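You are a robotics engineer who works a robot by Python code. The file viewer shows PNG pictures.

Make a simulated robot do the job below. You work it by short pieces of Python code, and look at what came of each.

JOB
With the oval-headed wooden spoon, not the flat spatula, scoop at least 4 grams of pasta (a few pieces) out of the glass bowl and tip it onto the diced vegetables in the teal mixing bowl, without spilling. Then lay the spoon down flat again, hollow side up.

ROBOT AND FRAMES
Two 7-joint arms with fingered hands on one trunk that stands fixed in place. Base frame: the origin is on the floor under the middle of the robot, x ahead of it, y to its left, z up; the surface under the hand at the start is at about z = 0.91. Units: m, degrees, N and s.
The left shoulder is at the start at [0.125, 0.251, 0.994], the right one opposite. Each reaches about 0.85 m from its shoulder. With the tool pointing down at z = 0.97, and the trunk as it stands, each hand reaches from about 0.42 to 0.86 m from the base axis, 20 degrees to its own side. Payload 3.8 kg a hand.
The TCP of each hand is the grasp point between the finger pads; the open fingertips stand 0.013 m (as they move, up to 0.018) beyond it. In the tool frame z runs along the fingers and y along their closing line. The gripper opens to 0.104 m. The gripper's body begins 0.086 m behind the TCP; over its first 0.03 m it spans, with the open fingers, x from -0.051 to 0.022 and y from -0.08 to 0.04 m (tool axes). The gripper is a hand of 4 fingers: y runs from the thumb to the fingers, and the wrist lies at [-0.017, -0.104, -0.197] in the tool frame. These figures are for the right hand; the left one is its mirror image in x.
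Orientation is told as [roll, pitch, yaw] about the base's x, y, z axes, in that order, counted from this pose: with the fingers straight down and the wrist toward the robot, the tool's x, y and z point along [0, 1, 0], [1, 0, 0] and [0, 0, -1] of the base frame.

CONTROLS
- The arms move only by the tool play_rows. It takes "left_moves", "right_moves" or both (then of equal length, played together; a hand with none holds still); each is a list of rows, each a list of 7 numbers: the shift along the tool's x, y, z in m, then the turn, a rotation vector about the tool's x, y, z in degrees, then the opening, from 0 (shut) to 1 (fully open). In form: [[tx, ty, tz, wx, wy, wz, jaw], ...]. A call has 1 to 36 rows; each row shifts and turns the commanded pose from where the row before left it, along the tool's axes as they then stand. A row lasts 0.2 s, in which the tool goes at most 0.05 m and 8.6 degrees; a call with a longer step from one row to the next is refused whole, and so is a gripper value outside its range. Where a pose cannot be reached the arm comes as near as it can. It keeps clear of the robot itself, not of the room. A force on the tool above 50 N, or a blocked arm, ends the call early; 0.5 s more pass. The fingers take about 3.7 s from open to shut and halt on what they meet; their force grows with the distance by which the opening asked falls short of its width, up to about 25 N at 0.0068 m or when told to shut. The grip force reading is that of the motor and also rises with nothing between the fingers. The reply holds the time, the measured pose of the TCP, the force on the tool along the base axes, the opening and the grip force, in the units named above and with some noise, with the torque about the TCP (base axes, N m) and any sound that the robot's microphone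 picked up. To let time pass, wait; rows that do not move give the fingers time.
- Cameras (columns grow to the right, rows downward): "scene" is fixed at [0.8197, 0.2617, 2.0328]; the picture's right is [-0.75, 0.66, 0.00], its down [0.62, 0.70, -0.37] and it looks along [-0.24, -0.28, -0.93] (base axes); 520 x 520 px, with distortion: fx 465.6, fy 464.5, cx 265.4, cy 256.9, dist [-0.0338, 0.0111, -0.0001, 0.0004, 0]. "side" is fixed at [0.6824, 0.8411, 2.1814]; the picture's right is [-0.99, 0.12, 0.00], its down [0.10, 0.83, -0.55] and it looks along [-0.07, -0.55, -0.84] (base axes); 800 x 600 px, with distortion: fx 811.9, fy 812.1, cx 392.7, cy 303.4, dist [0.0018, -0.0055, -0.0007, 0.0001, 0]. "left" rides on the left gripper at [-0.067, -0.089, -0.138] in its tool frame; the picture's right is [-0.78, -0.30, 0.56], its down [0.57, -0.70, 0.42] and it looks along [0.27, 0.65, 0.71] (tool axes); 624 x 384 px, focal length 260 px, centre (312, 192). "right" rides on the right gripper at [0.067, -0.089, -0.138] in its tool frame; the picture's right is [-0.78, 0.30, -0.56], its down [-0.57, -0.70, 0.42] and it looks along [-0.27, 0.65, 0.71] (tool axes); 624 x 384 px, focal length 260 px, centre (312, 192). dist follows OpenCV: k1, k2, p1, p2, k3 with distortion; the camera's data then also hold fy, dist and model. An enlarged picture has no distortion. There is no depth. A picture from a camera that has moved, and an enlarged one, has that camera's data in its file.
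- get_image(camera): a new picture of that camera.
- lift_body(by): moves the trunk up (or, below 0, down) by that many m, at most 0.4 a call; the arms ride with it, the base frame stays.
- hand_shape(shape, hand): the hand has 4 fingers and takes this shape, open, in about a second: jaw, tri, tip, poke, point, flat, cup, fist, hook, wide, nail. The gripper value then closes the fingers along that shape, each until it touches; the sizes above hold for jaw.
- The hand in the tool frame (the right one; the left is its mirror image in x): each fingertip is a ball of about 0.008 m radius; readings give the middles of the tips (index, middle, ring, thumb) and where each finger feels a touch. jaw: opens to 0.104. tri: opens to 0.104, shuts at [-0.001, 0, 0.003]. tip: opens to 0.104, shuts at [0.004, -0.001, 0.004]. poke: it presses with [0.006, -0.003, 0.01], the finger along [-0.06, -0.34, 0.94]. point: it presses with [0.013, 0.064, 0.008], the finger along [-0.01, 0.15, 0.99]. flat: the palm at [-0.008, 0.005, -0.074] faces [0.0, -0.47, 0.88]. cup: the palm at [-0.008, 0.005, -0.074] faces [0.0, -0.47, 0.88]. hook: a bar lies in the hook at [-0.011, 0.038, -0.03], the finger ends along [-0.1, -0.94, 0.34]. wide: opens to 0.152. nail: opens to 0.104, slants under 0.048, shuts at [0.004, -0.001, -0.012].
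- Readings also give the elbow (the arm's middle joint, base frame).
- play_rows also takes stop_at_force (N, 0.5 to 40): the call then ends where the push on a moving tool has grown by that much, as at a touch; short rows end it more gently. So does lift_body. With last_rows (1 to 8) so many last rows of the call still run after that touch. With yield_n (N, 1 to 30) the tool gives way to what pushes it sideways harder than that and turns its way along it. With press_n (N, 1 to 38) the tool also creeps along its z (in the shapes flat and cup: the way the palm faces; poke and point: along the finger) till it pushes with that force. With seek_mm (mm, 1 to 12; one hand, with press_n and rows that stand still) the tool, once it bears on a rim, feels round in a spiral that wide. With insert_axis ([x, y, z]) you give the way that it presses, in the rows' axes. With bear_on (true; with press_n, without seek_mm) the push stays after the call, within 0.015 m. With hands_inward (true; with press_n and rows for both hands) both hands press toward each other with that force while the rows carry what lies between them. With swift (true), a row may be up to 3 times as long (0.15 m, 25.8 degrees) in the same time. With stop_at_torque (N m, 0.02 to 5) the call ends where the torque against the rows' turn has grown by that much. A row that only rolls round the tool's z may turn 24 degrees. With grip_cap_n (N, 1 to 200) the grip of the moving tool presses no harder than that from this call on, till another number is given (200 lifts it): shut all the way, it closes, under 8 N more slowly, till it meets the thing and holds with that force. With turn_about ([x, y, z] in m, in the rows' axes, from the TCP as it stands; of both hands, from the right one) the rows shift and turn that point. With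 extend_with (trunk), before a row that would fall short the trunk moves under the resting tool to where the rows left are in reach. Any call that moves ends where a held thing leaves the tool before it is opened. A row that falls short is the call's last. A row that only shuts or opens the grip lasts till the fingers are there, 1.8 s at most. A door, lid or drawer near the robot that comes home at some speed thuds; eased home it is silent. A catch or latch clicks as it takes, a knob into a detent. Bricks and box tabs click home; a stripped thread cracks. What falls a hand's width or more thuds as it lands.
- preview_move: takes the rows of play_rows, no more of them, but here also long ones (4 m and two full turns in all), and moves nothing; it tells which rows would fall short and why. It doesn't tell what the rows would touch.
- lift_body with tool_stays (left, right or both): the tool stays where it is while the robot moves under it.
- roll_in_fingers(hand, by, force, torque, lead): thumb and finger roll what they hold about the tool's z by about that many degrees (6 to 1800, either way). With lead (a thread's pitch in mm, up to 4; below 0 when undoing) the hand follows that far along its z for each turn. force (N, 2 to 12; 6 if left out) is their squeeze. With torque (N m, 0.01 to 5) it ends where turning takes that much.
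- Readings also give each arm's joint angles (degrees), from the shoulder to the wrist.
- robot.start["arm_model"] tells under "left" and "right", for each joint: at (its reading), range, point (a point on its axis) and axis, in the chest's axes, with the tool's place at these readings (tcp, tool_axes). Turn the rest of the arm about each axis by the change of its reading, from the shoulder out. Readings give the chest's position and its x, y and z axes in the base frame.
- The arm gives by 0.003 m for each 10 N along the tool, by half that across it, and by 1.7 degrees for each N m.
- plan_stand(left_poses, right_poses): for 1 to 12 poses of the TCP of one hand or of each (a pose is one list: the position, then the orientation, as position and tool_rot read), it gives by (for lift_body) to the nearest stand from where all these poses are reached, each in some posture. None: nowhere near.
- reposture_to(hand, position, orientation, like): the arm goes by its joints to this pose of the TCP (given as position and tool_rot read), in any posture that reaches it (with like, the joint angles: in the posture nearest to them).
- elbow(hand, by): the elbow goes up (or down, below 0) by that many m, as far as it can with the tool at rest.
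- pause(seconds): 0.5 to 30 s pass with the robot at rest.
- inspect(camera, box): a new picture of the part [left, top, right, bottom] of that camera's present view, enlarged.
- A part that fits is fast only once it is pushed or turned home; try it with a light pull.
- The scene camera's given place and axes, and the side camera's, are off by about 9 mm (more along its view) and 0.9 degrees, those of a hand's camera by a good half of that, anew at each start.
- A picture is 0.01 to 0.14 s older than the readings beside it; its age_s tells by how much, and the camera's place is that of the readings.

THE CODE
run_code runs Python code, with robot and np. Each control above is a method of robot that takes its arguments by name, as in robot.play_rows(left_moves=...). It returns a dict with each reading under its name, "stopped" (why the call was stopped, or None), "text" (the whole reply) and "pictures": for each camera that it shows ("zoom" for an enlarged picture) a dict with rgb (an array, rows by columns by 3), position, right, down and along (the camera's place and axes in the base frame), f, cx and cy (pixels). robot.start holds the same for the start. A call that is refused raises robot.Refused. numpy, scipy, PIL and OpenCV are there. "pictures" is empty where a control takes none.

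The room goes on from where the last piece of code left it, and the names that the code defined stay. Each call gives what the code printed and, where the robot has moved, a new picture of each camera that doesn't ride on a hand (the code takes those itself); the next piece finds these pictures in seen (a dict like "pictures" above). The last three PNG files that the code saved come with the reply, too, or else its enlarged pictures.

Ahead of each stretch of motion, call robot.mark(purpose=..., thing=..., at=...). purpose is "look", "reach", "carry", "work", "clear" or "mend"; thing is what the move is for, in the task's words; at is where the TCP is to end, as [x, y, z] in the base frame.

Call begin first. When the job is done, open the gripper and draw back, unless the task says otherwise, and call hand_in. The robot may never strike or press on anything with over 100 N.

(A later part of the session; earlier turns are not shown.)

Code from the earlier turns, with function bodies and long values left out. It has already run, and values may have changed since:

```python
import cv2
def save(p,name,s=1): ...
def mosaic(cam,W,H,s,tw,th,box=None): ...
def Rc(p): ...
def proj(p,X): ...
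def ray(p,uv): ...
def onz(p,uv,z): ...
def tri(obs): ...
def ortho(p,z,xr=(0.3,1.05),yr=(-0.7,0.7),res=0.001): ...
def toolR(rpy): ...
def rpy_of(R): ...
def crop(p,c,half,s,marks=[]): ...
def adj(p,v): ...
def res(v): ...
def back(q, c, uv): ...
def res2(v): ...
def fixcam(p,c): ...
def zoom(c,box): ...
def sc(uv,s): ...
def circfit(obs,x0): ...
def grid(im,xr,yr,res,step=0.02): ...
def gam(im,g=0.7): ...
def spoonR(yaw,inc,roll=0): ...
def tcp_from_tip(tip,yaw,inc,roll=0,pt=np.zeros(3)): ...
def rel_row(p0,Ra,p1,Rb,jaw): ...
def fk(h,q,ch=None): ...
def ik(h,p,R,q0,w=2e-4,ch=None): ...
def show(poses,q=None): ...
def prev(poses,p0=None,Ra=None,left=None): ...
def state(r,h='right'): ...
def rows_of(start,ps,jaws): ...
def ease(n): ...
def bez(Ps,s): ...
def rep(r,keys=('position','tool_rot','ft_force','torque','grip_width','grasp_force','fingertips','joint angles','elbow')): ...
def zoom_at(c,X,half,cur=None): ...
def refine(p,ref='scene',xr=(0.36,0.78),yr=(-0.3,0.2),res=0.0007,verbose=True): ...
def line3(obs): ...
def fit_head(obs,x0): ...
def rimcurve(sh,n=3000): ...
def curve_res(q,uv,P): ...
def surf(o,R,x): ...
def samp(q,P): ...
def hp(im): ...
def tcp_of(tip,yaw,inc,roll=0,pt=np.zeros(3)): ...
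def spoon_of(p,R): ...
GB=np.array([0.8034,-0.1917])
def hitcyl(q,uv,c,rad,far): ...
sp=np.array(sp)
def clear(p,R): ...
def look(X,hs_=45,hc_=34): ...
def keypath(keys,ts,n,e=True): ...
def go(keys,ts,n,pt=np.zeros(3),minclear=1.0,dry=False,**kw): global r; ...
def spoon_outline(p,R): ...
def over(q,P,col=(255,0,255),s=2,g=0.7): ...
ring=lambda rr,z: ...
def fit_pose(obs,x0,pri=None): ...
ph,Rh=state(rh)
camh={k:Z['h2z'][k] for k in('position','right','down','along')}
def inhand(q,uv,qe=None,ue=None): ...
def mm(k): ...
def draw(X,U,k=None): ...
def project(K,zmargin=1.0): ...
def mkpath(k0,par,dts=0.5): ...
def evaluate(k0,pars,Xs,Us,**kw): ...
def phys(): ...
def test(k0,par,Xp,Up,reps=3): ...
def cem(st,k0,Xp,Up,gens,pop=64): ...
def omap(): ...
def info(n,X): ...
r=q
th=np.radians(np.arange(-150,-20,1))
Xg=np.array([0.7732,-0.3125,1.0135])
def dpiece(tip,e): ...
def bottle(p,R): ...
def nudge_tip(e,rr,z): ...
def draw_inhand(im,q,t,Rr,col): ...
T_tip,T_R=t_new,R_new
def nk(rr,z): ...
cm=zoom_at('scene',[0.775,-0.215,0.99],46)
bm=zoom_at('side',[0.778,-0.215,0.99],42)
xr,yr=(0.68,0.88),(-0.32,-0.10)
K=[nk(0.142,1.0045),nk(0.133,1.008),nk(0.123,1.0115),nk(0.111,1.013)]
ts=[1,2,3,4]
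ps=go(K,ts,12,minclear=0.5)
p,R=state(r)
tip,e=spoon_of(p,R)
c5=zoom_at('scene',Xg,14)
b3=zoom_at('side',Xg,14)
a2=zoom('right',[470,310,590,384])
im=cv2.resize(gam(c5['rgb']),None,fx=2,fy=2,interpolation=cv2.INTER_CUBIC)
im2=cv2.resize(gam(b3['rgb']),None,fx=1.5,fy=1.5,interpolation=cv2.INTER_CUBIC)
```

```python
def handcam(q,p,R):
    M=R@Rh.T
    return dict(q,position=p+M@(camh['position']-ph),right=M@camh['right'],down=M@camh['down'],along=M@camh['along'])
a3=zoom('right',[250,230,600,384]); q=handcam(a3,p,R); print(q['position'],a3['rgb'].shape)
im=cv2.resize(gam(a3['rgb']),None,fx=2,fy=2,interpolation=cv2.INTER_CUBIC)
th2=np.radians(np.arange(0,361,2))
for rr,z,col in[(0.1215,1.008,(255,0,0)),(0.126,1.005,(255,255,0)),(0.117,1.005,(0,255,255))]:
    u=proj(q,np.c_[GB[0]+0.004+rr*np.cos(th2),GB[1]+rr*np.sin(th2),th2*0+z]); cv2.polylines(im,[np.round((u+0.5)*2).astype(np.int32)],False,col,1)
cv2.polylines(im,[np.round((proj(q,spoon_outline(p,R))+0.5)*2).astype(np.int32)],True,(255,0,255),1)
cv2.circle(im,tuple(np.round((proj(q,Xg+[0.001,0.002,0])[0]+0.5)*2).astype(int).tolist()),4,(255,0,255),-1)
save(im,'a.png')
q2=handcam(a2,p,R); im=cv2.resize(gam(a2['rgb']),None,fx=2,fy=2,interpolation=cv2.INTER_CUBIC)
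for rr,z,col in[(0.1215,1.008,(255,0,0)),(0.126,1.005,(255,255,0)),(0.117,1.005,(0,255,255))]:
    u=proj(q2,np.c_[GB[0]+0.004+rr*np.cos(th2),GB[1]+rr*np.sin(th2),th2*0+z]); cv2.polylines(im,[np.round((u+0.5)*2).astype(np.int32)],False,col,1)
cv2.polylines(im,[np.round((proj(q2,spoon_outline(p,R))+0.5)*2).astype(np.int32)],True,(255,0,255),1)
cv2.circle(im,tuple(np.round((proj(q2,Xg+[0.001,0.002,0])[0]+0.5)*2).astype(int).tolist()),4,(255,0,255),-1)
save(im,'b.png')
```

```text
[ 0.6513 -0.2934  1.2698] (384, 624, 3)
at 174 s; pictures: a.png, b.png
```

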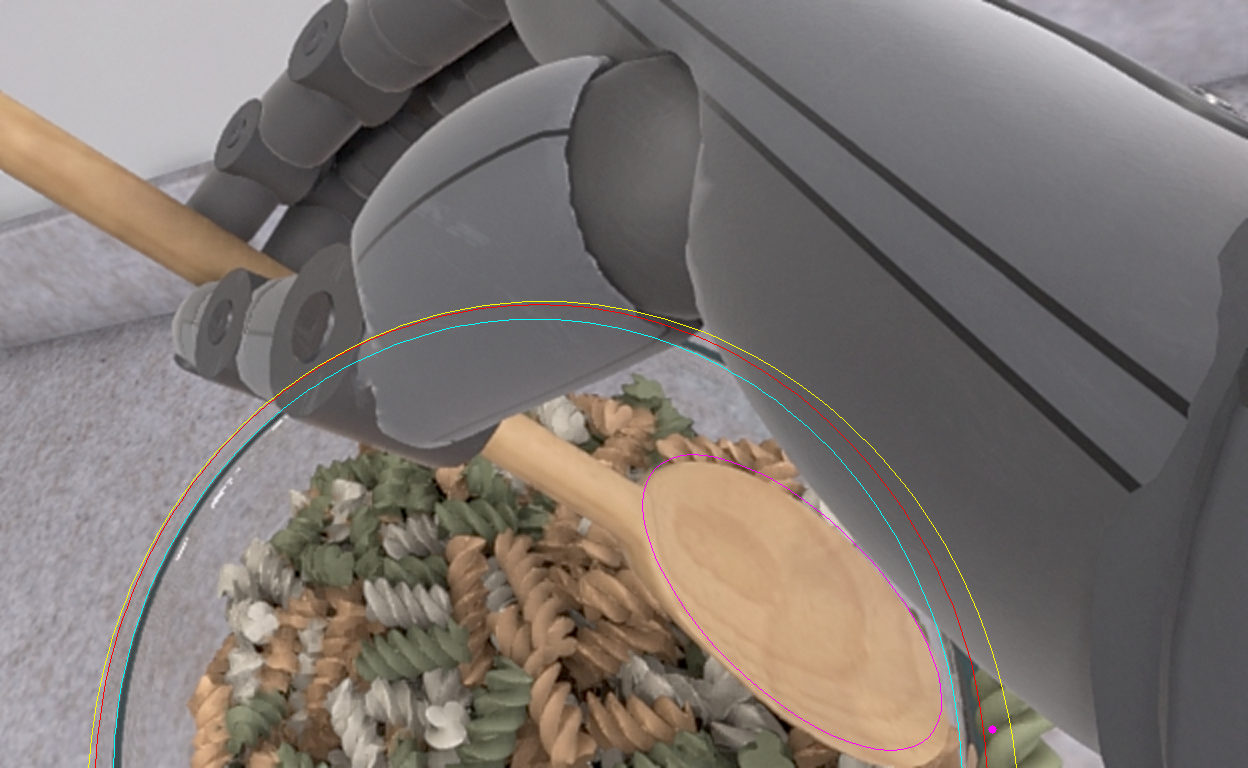

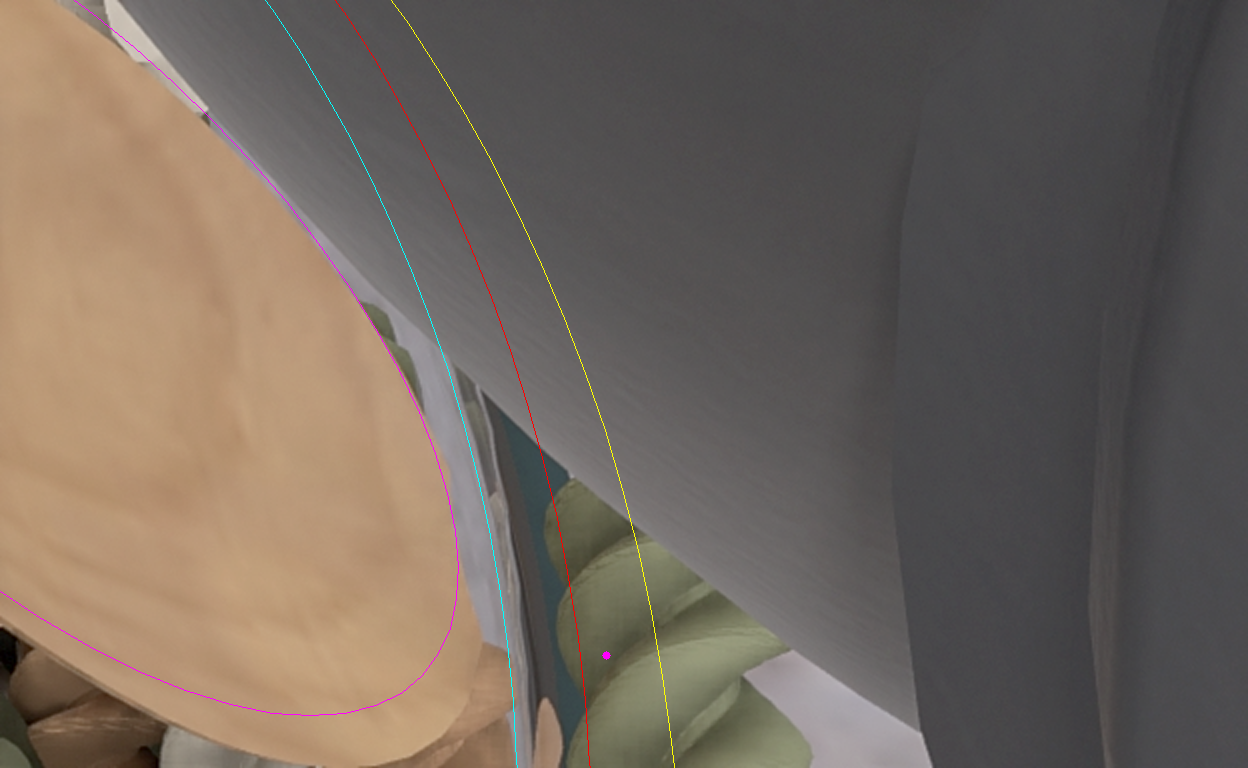

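```python
X,er=tri([(c5,sc((615,560),2)),(dict(q2,position=q2['position']-[0.003,0,0]),sc((668,680),2))]); info('piece'+str(er),X)
a4=zoom('right',[420,270,605,384])
Xg=np.array([0.7705,-0.3135,1.0112]); ur=np.r_[(Xg[:2]-GB)/np.linalg.norm(Xg[:2]-GB),0]; ut=np.array([-ur[1],ur[0],0])
en=(3,56,15); dxo=np.array([0.004,0,0])
for rr in (0.160,0.155,0.15,0.145,0.14,0.137,0.134):
    t_=nudge_tip(en,rr,0.998); print(rr,dpiece(t_,en),clear(*tcp_of(t_,*en))[0])
K=[nk(0.114,1.028),nk(0.138,1.033),nk(0.158,1.018),nk(0.158,0.998)]; ts=[0.8,1.7,2.5,3.2]
ps=go(K,ts,11,dry=True)
dd=[round(dpiece(spoon_of(*x)[0]-dxo,spoon_of(*x)[1])[0],1) for x in ps]; print(dd,min(bottle(*x) for x in ps))
```

```text
piece[1.0, 1.0] [ 0.7709 -0.3132  1.0091] r=125.7 spoon [-11.7 -10.    7.4]
0.16 (np.float64(8.88691823440152), array([-0.83, -0.21, -0.52])) 18.6
0.155 (np.float64(5.0273726060950175), array([-0.7 , -0.27, -0.66])) 14.6
0.15 (np.float64(1.0411406558720653), array([-0.87, -0.08, -0.48])) 10.7
0.145 (np.float64(-2.793231268070744), array([-0.59, -0.13, -0.8 ])) 6.6
0.14 (np.float64(-5.862556369704976), array([-0.73, -0.68,  0.06])) 3.1
0.137 (np.float64(-6.5834706496782625), array([0.29, 0.63, 0.72])) 0.4
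0.134 (np.float64(-5.382887890458036), array([-0.11, -0.38,  0.92])) -1.8
clear [ 10.4 374.2 111.6 368.2]
rows 11 max step 0.0128 m 1.39 deg
every row is in reach
NOT RUN
[np.float64(5.0), np.float64(7.2), np.float64(9.7), np.float64(10.5), np.float64(12.2), np.float64(17.2), np.float64(20.3), np.float64(19.6), np.float64(15.1), np.float64(10.9), np.float64(7.3)] 66.22211068586806
at 174 s; pictures: scene, side, 319_zoom.png
```

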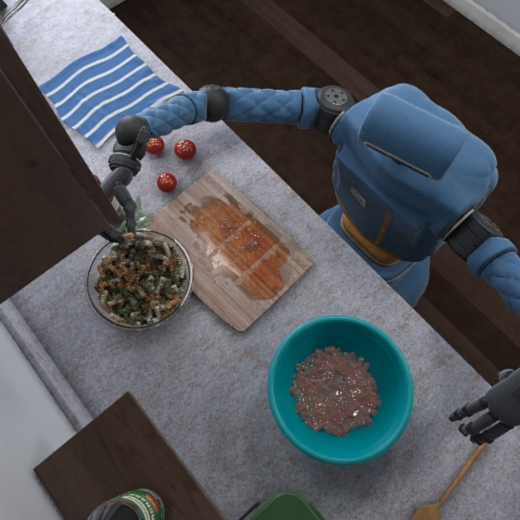

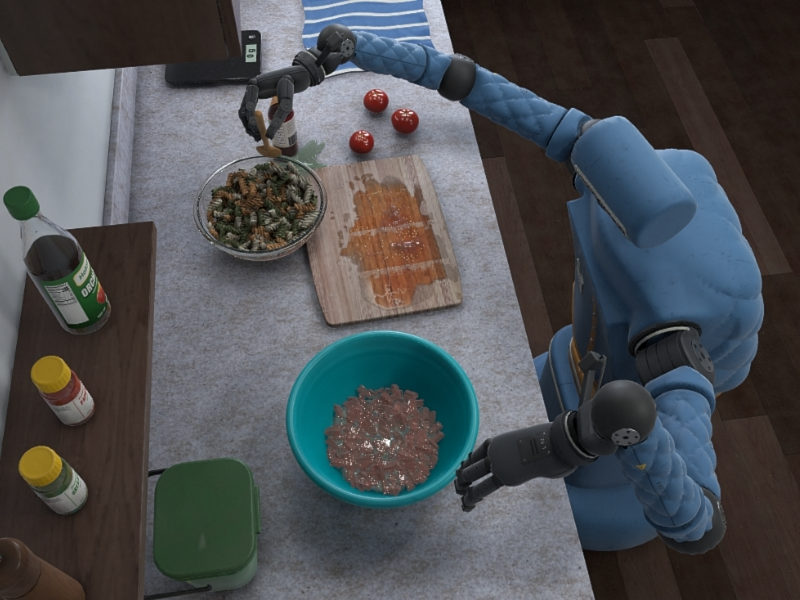

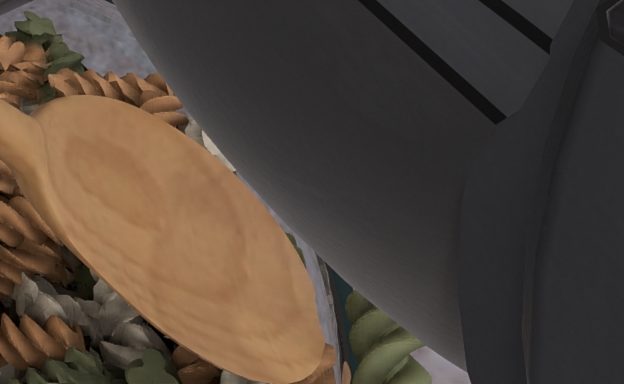

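```python
Xg=np.array([0.7707,-0.3133,1.0102]); gpts=Xg+np.outer(np.linspace(-0.008,0.008,5),[0.94,-0.34,0])
en=(3,72,17)
for rr in (0.150,0.145,0.14,0.137,0.134,0.131):
    t_=nudge_tip(en,rr,0.997); print(rr,dpiece(t_,en),clear(*tcp_of(t_,*en))[0])
K=[nk(0.113,1.027)[:3]+(3,63,16),nk(0.135,1.032)[:3]+(3,68,17),nk(0.150,1.016),nk(0.147,0.997)]; ts=[0.8,1.7,2.5,3.2]
ps=go(K,ts,11,dry=True)
dd=[float(round(dpiece(spoon_of(*x)[0]-dxo,spoon_of(*x)[1])[0],1)) for x in ps]; bo=min(bottle(*x) for x in ps); print(dd,bo)
q,ep,er=ik('right',*ps[-1],np.array(r['right_joint angles'])); print(q.round(0),fk('right',q)[2][3:].round(3))
if min(dd)>2.5 and bo>30:
    robot.mark(purpose='mend',thing='pasta piece on the rim of the glass bowl',at=[float(x) for x in ps[-1][0]])
    ps=go(K,ts,11,minclear=3)
    p,R=state(r); tip,e=spoon_of(p,R); Rs=spoonR(*e)
    a,b,c=look(Xg,20,18)
```

```text
0.15 (np.float64(6.939631191146947), array([-0.92,  0.02, -0.4 ])) 14.9
0.145 (np.float64(2.5269393436533747), array([-0.83,  0.03, -0.55])) 10.3
0.14 (np.float64(-1.8780821037281143), array([-0.99,  0.08, -0.08])) 5.6
0.137 (np.float64(-4.845227477327986), array([-0.98,  0.14, -0.14])) 2.9
0.134 (np.float64(-7.569985075393455), array([-0.63,  0.55, -0.56])) 0.5
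0.131 (np.float64(-6.850761725339938), array([0.61, 0.7 , 0.38])) -1.7
clear [  9.8 383.7 121.6 374.7]
rows 11 max step 0.0166 m 2.29 deg
every row is in reach
NOT RUN
[6.7, 9.2, 11.8, 12.9, 14.1, 16.9, 16.8, 15.7, 12.0, 8.0, 4.2] 38.65754051300445
[108.  47. -55.  65. 112. -43.  47.] [[ 0.359 -0.472  1.018]
 [ 0.447 -0.482  1.062]
 [ 0.614 -0.445  1.172]
 [ 0.657 -0.411  1.169]]
clear [  9.8 383.7 121.6 374.7]
rows 11 max step 0.0166 m 2.29 deg
every row is in reach
stopped None clock 176.1
clock: 176.1
right_position: [0.7655, -0.2831, 1.1698]
right_tool_rot: [80.3, -7.6, -14.5]
right_ft_force: [0.5, 0.3, -1.1]
right_torque: [-0.01, -0.02, -0.01]
right_grip_width: 0.0043
right_grasp_force: 19.8
right_shape: jaw
right_fingertips: [[0.0076, 0.0102, 0.004], [-0.0114, 0.0104, 0.0041], [-0.0304, 0.0099, 0.0009], [0.0001, -0.0126, 0.0031]]
right_touch: [[0.0076, 0.005, 0.0046], [-0.0108, 0.0054, 0.0027], [-0.0293, 0.0043, 0.0], [0.0, -0.0073, 0.003]]
right_joint angles: [108.5, 48.6, -55.3, 66.0, 111.7, -43.1, 47.9]
right_elbow: [0.3551, -0.4763, 1.018]
right joints allow a turn about the tool's z of: [60.0, -60.0]
trunk travel left (down, up): [-0.149, 0.607]
chest position: [0.1095, -0.0003, 0.9976]
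(array([ 0.7712, -0.3415,  1.0001]), array([ 4.1552, 71.6598, 17.9236]))
at 176 s; pictures: scene, side, a.png, b.png, c.png
```

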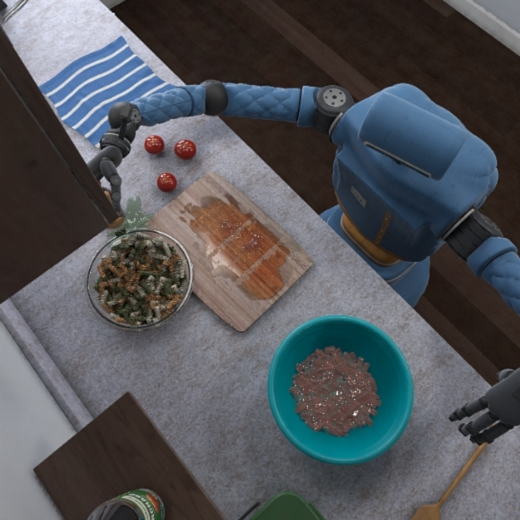

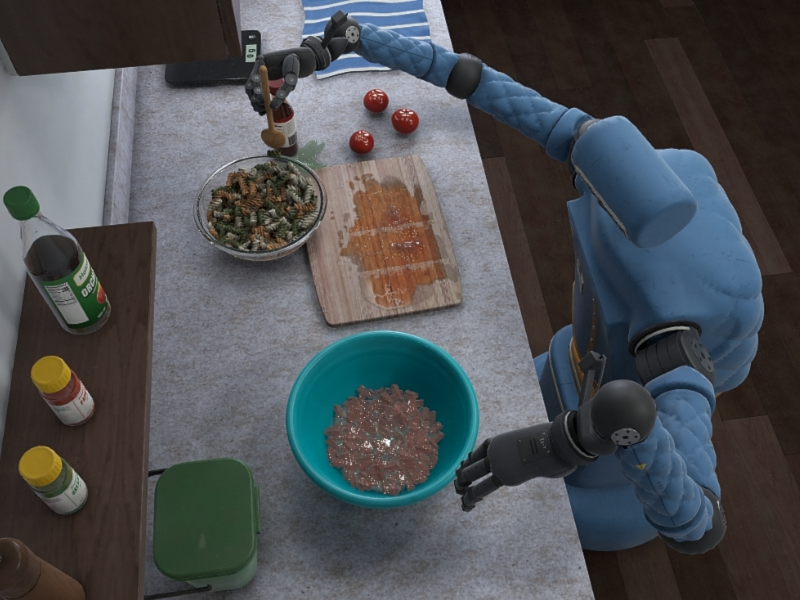

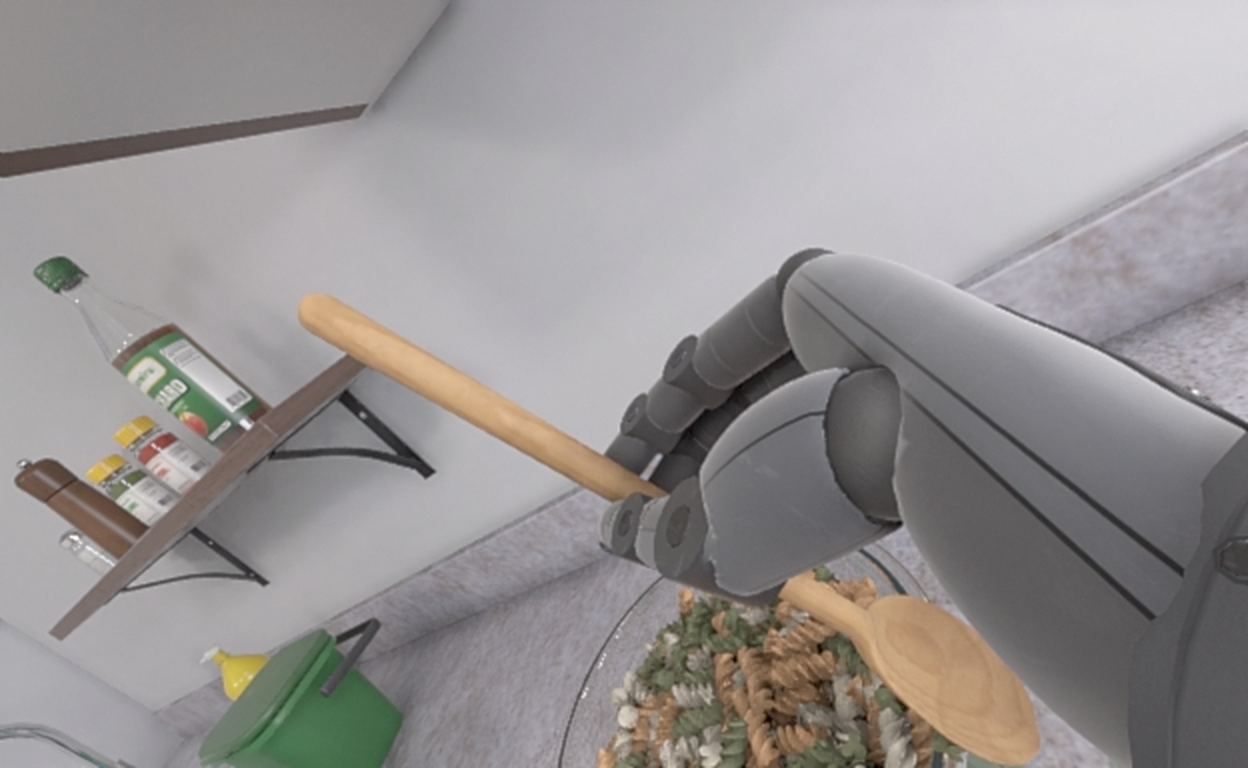

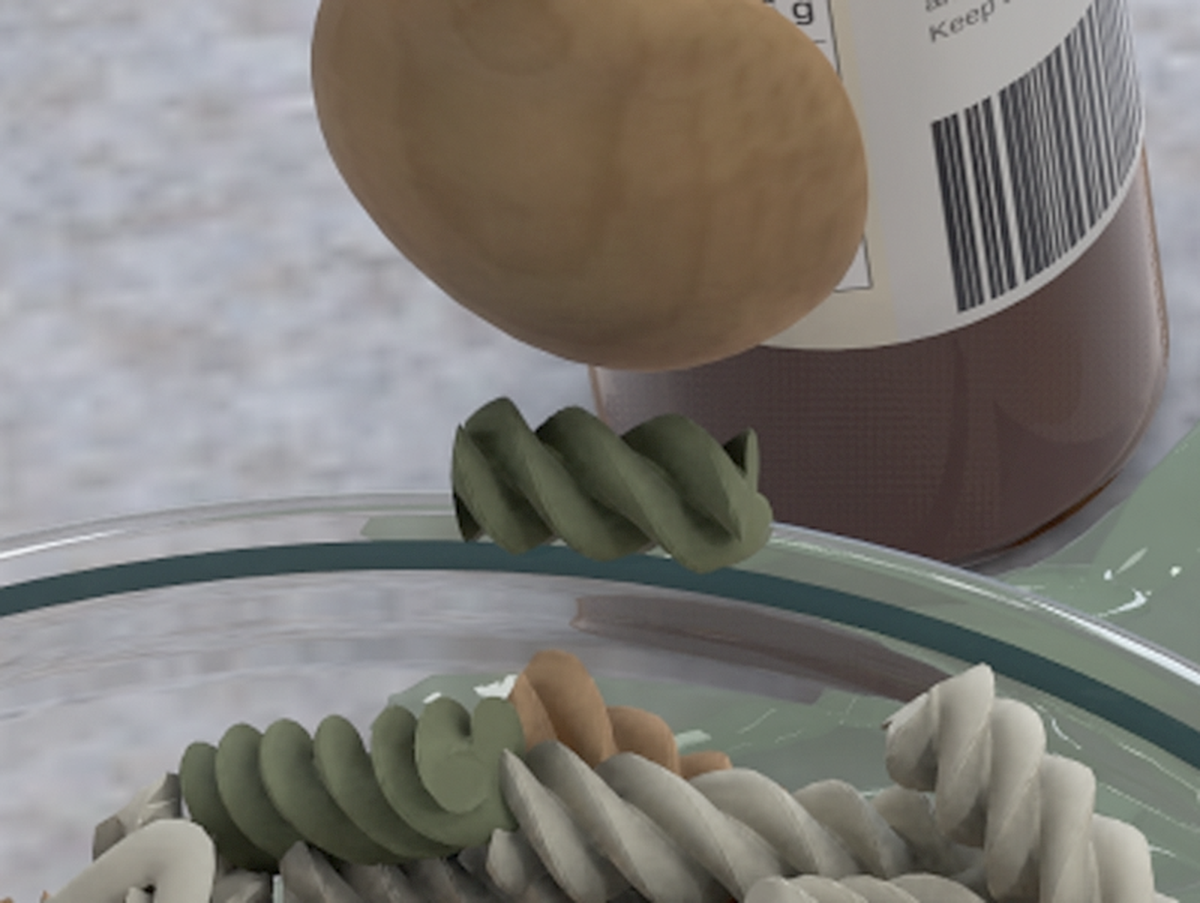

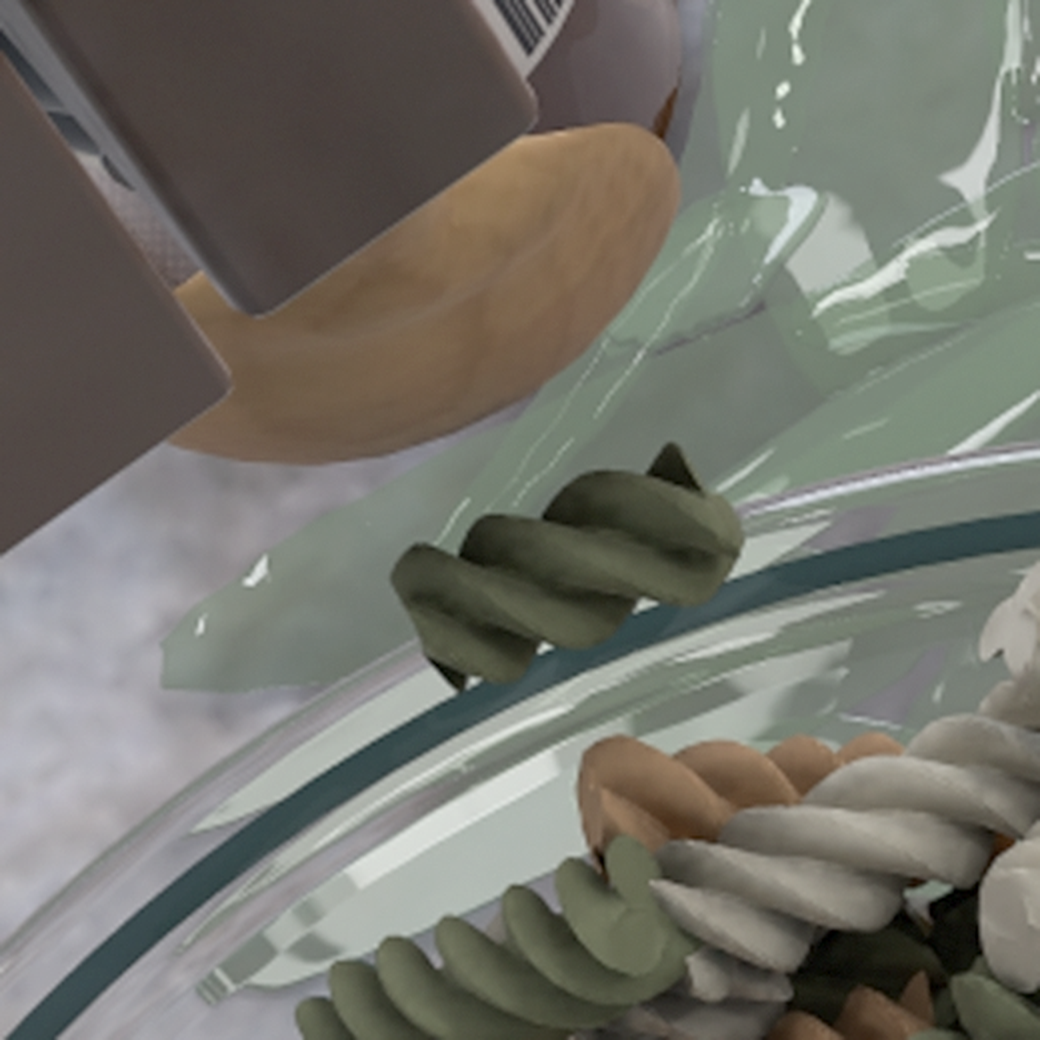

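```python
def ovl(b,c,off=np.array([-0.003,0,0])):
    p,R=state(r)
    for cam,s,nm in[(b,1.5,'b.png'),(c,2,'c.png')]:
        I=cv2.resize(gam(cam['rgb']),None,fx=s,fy=s,interpolation=cv2.INTER_CUBIC)
        cv2.polylines(I,[np.round((proj(cam,spoon_outline(p,R)+off)+0.5)*s).astype(np.int32)],True,(255,0,255),1)
        for u in proj(cam,off+p+(T_tip+sp[:,:3]@T_R.T)@R.T): cv2.circle(I,tuple(np.round((u+0.5)*s).astype(int).tolist()),1,(0,255,255),-1)
        save(I,nm)
ovl(b,c)
for n,ub,uc in [('spike R',(752,432),(672,444)),('spike L',(470,541),(460,690)),('centre',(610,487),(568,567))]:
    X,er=tri([(b,sc(ub,1.5)),(c,sc(uc,2))]); info(n+str(er),X)
```

```text
spike R[0.1, 0.1] [ 0.7587 -0.3134  1.0135] r=129.7 spoon [-17.1  21.8 -18.8]
spike L[0.1, 0.1] [ 0.7843 -0.3102  1.0066] r=120.0 spoon [  6.5  15.7 -30.1]
centre[0.0, 0.0] [ 0.7715 -0.3115  1.0104] r=124.0 spoon [ -5.4  19.2 -24.6]
at 176 s; pictures: b.png, c.png
```

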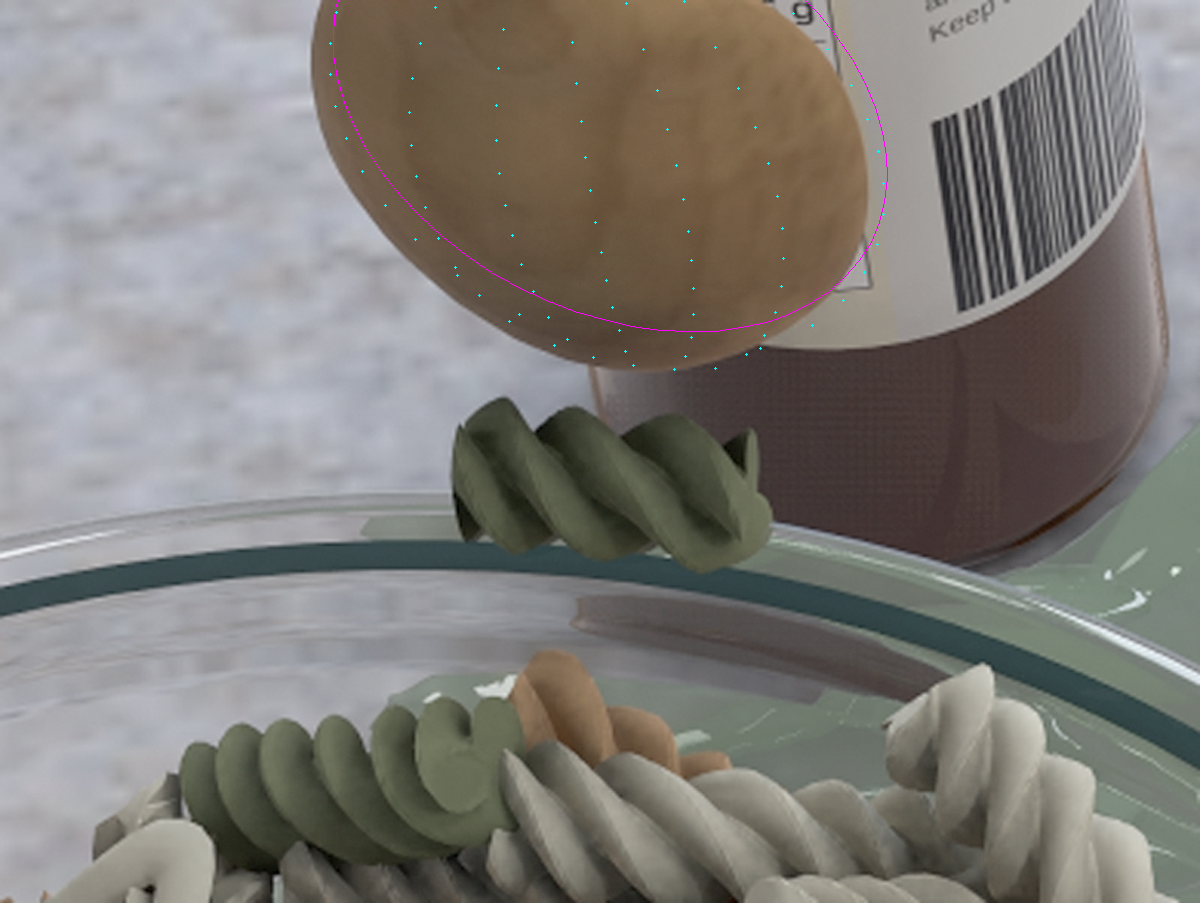

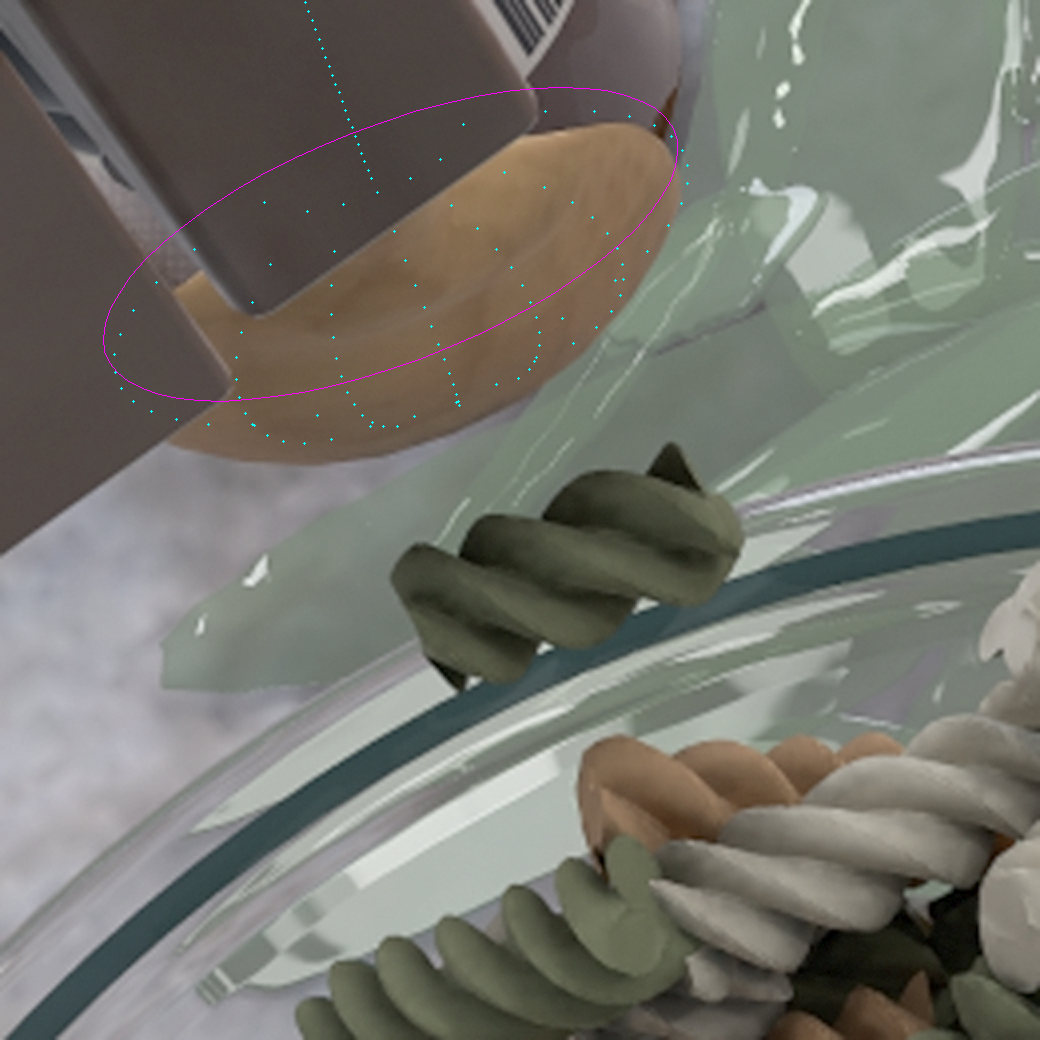

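```python
dxo=np.array([0.003,0,0])
K=[nk(0.139,0.997),nk(0.1315,1.0005)]; ts=[1,2]
ps=go(K,ts,6,dry=True)
robot.mark(purpose='mend',thing='pasta piece on the rim of the glass bowl',at=[float(x) for x in ps[-1][0]])
ps=go(K,ts,6,minclear=-0.5)
p,R=state(r); tip,e=spoon_of(p,R); Rs=spoonR(*e)
a,b,c=look(Xg,20,18)
```

```text
clear [ -1.  433.5 121.9 420.8]
rows 6 max step 0.0036 m 0.23 deg
every row is in reach
NOT RUN
clear [ -1.  433.5 121.9 420.8]
rows 6 max step 0.0036 m 0.23 deg
every row is in reach
NOT RUN
at 176 s; pictures: scene, side, a.png, b.png, c.png
```

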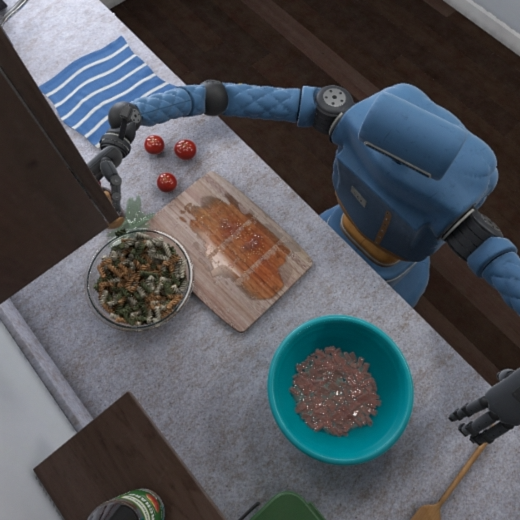

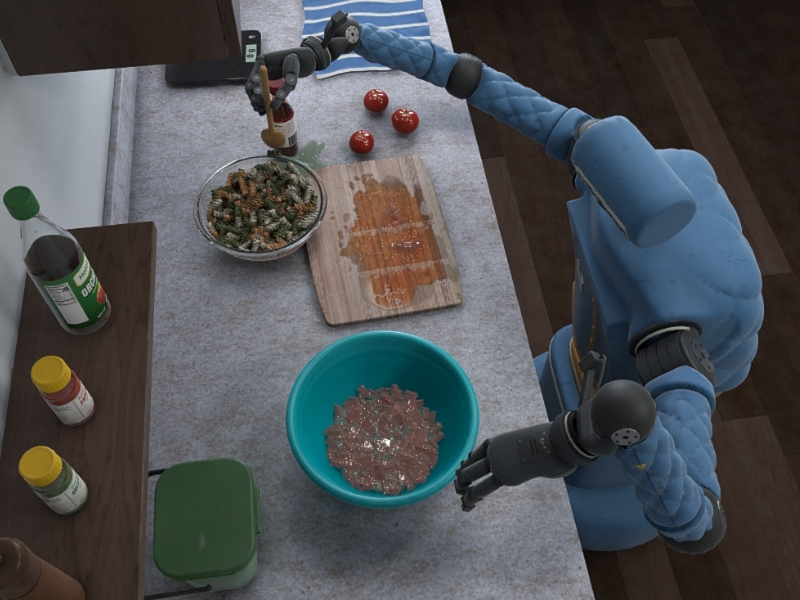

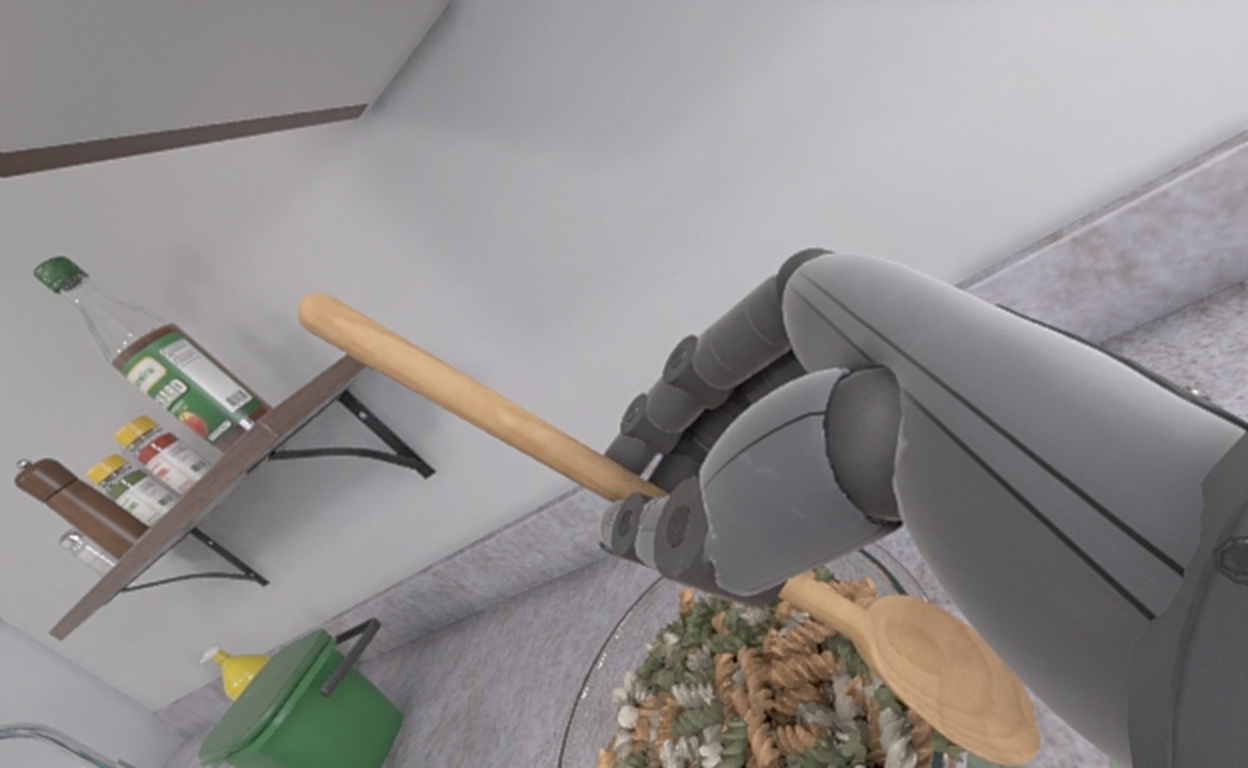

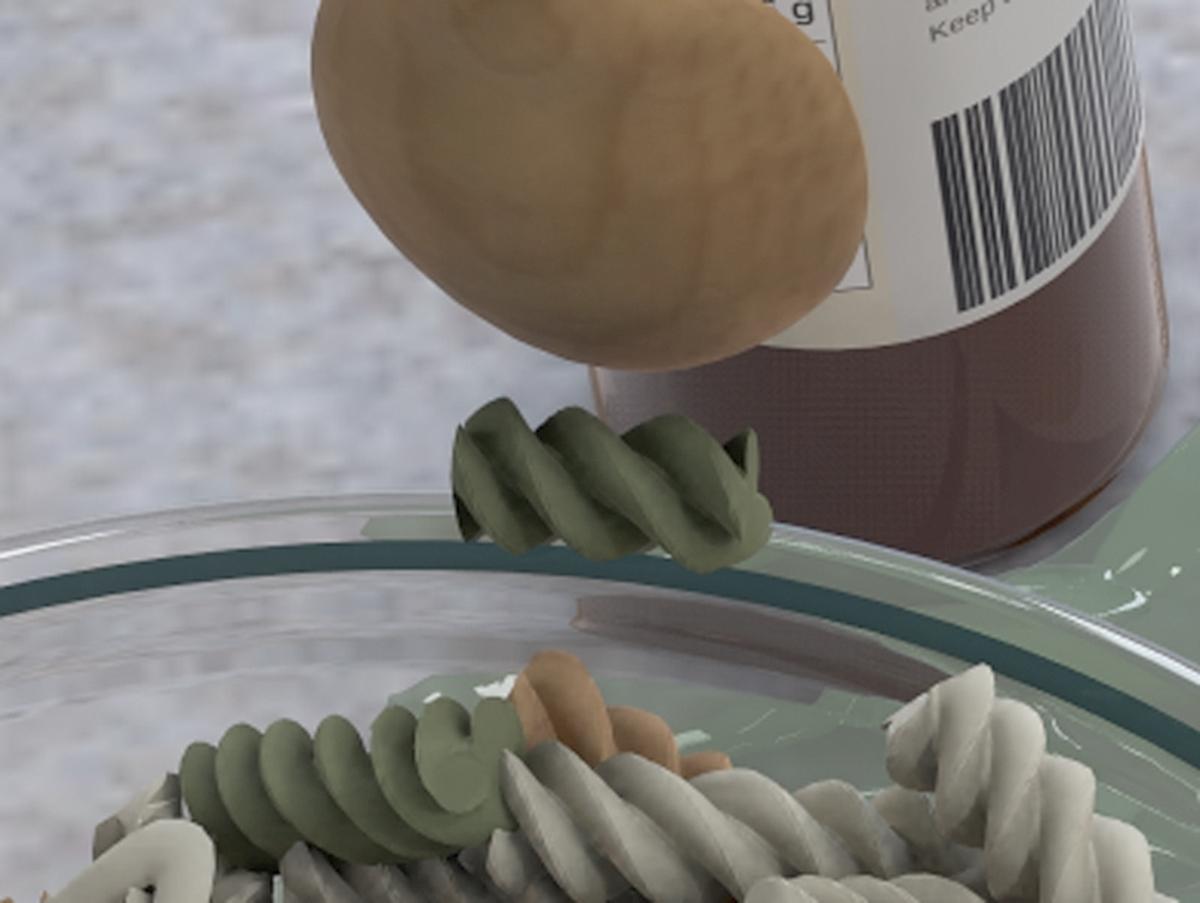

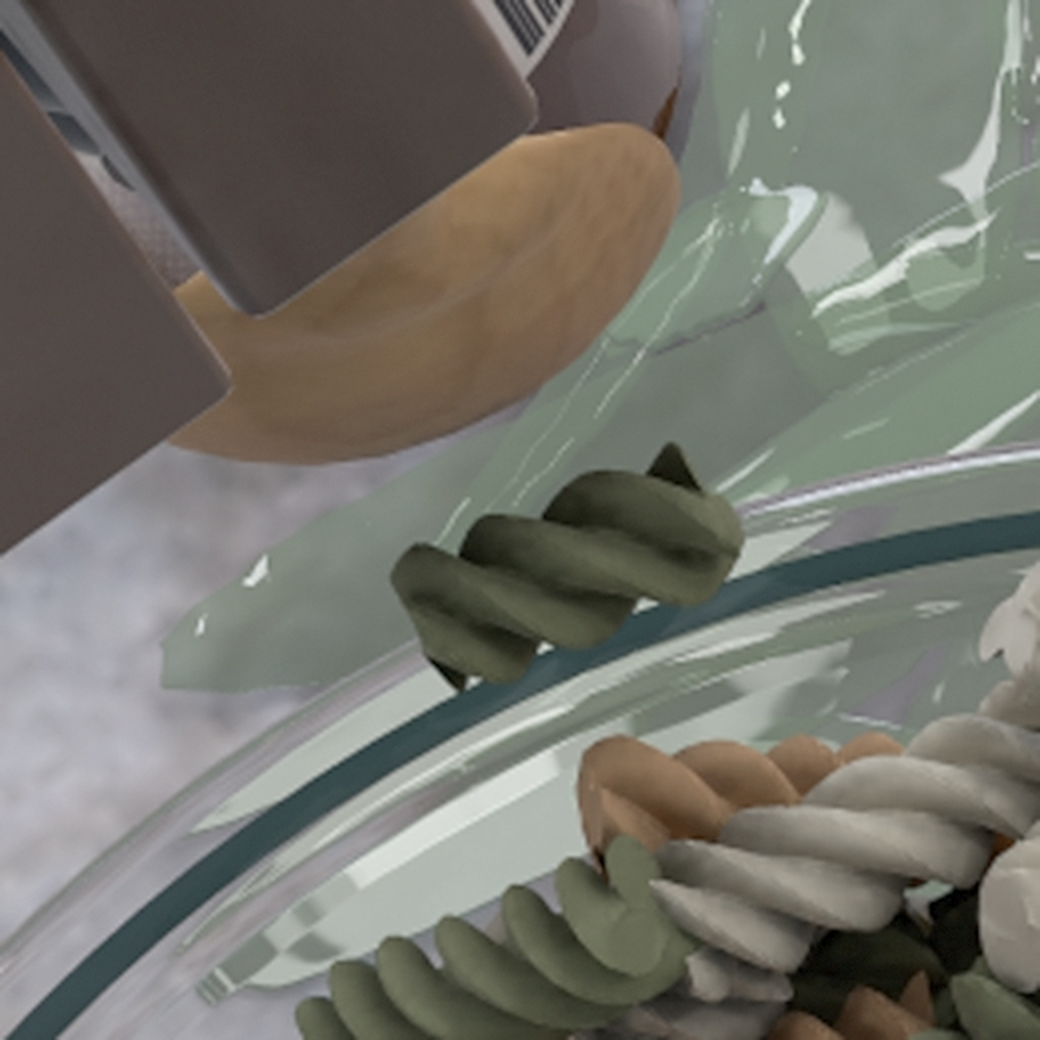

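```python
ps=go(K,ts,6,minclear=-2)
p,R=state(r); tip,e=spoon_of(p,R); Rs=spoonR(*e)
b=zoom_at('side',Xg,20); c=zoom_at('scene',Xg,18)
save(np.hstack([gam(b['rgb'])[40:560,100:700],gam(c['rgb'])]),'b.png')
```

```text
clear [ -1.  433.5 121.9 420.8]
rows 6 max step 0.0036 m 0.23 deg
every row is in reach
stopped None clock 177.8
clock: 177.8
right_position: [0.7696, -0.2646, 1.1726]
right_tool_rot: [80.5, -6.9, -15.1]
right_ft_force: [0.7, 0.1, 0.0]
right_torque: [-0.03, -0.04, 0.05]
right_grip_width: 0.0043
right_grasp_force: 20.0
right_shape: jaw
right_fingertips: [[0.0076, 0.0102, 0.004], [-0.0114, 0.0104, 0.0041], [-0.0298, 0.0099, 0.001], [0.0001, -0.0126, 0.0031]]
right_touch: [[0.0082, 0.0046, 0.0043], [-0.0113, 0.0047, 0.003], [-0.0301, 0.0041, 0.0005], [-0.0002, -0.0071, 0.003]]
right_joint angles: [109.5, 47.3, -56.8, 67.0, 109.0, -41.5, 51.9]
right_elbow: [0.3614, -0.4694, 1.0243]
right joints allow a turn about the tool's z of: [60.0, -60.0]
trunk travel left (down, up): [-0.149, 0.607]
chest position: [0.1096, -0.0002, 0.9975]
(array([ 0.7728, -0.3219,  1.0024]), array([ 1.7298, 72.0622, 15.9762]))
at 178 s; pictures: scene, side, b.png
```

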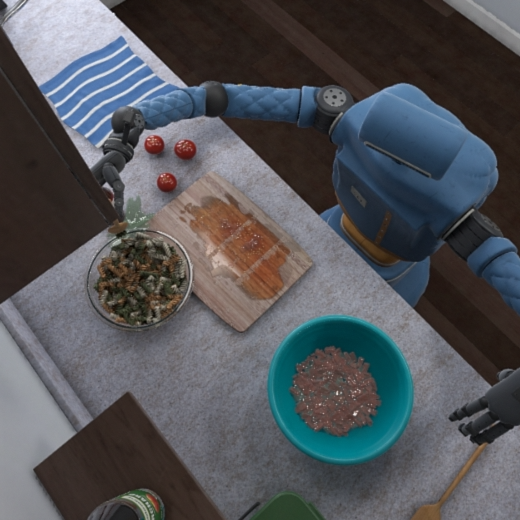

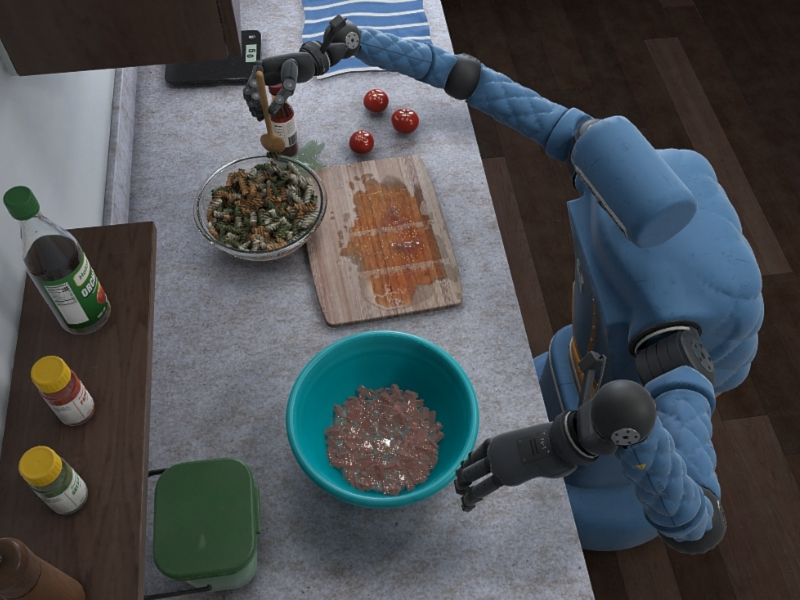

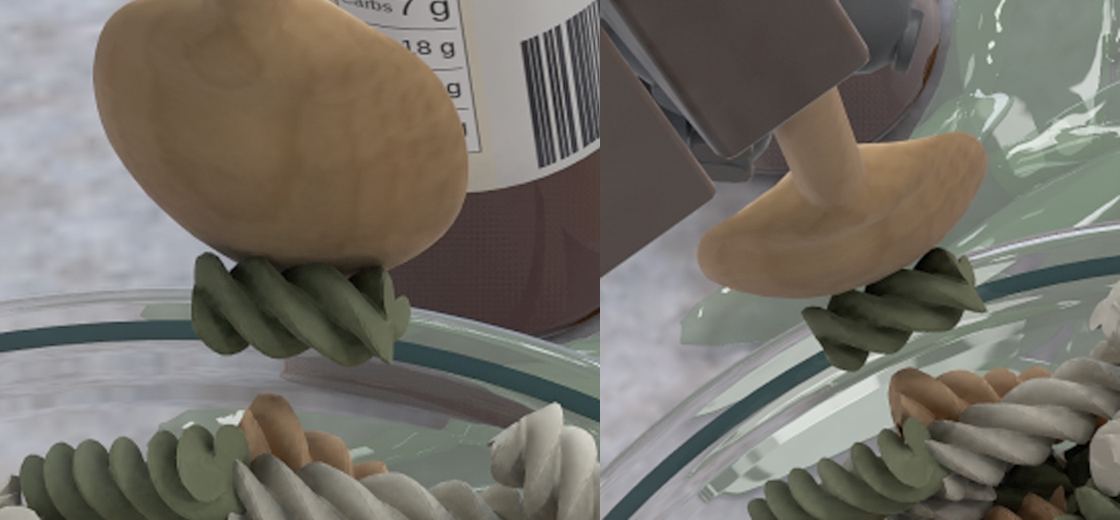

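```python
ovl(b,c,np.array([-0.002,0,0]))
X,er=tri([(b,[400,348]),(c,[295,308])]); info('centre'+str(er),X)
X,er=tri([(b,[491,401]),(c,[386,309])]); info('spike'+str(er),X)
a=zoom('right',[10,6,614,378]); save(gam(a['rgb']),'a.png',2)
```

```text
centre[0.2, 0.2] [ 0.7726 -0.3057  1.012 ] r=118.1 spoon [ -3.2  14.1 -12. ]
spike[0.1, 0.1] [ 0.7613 -0.2969  1.0099] r=113.3 spoon [-16.4  14.9 -18. ]
at 178 s; pictures: b.png, c.png, a.png
```

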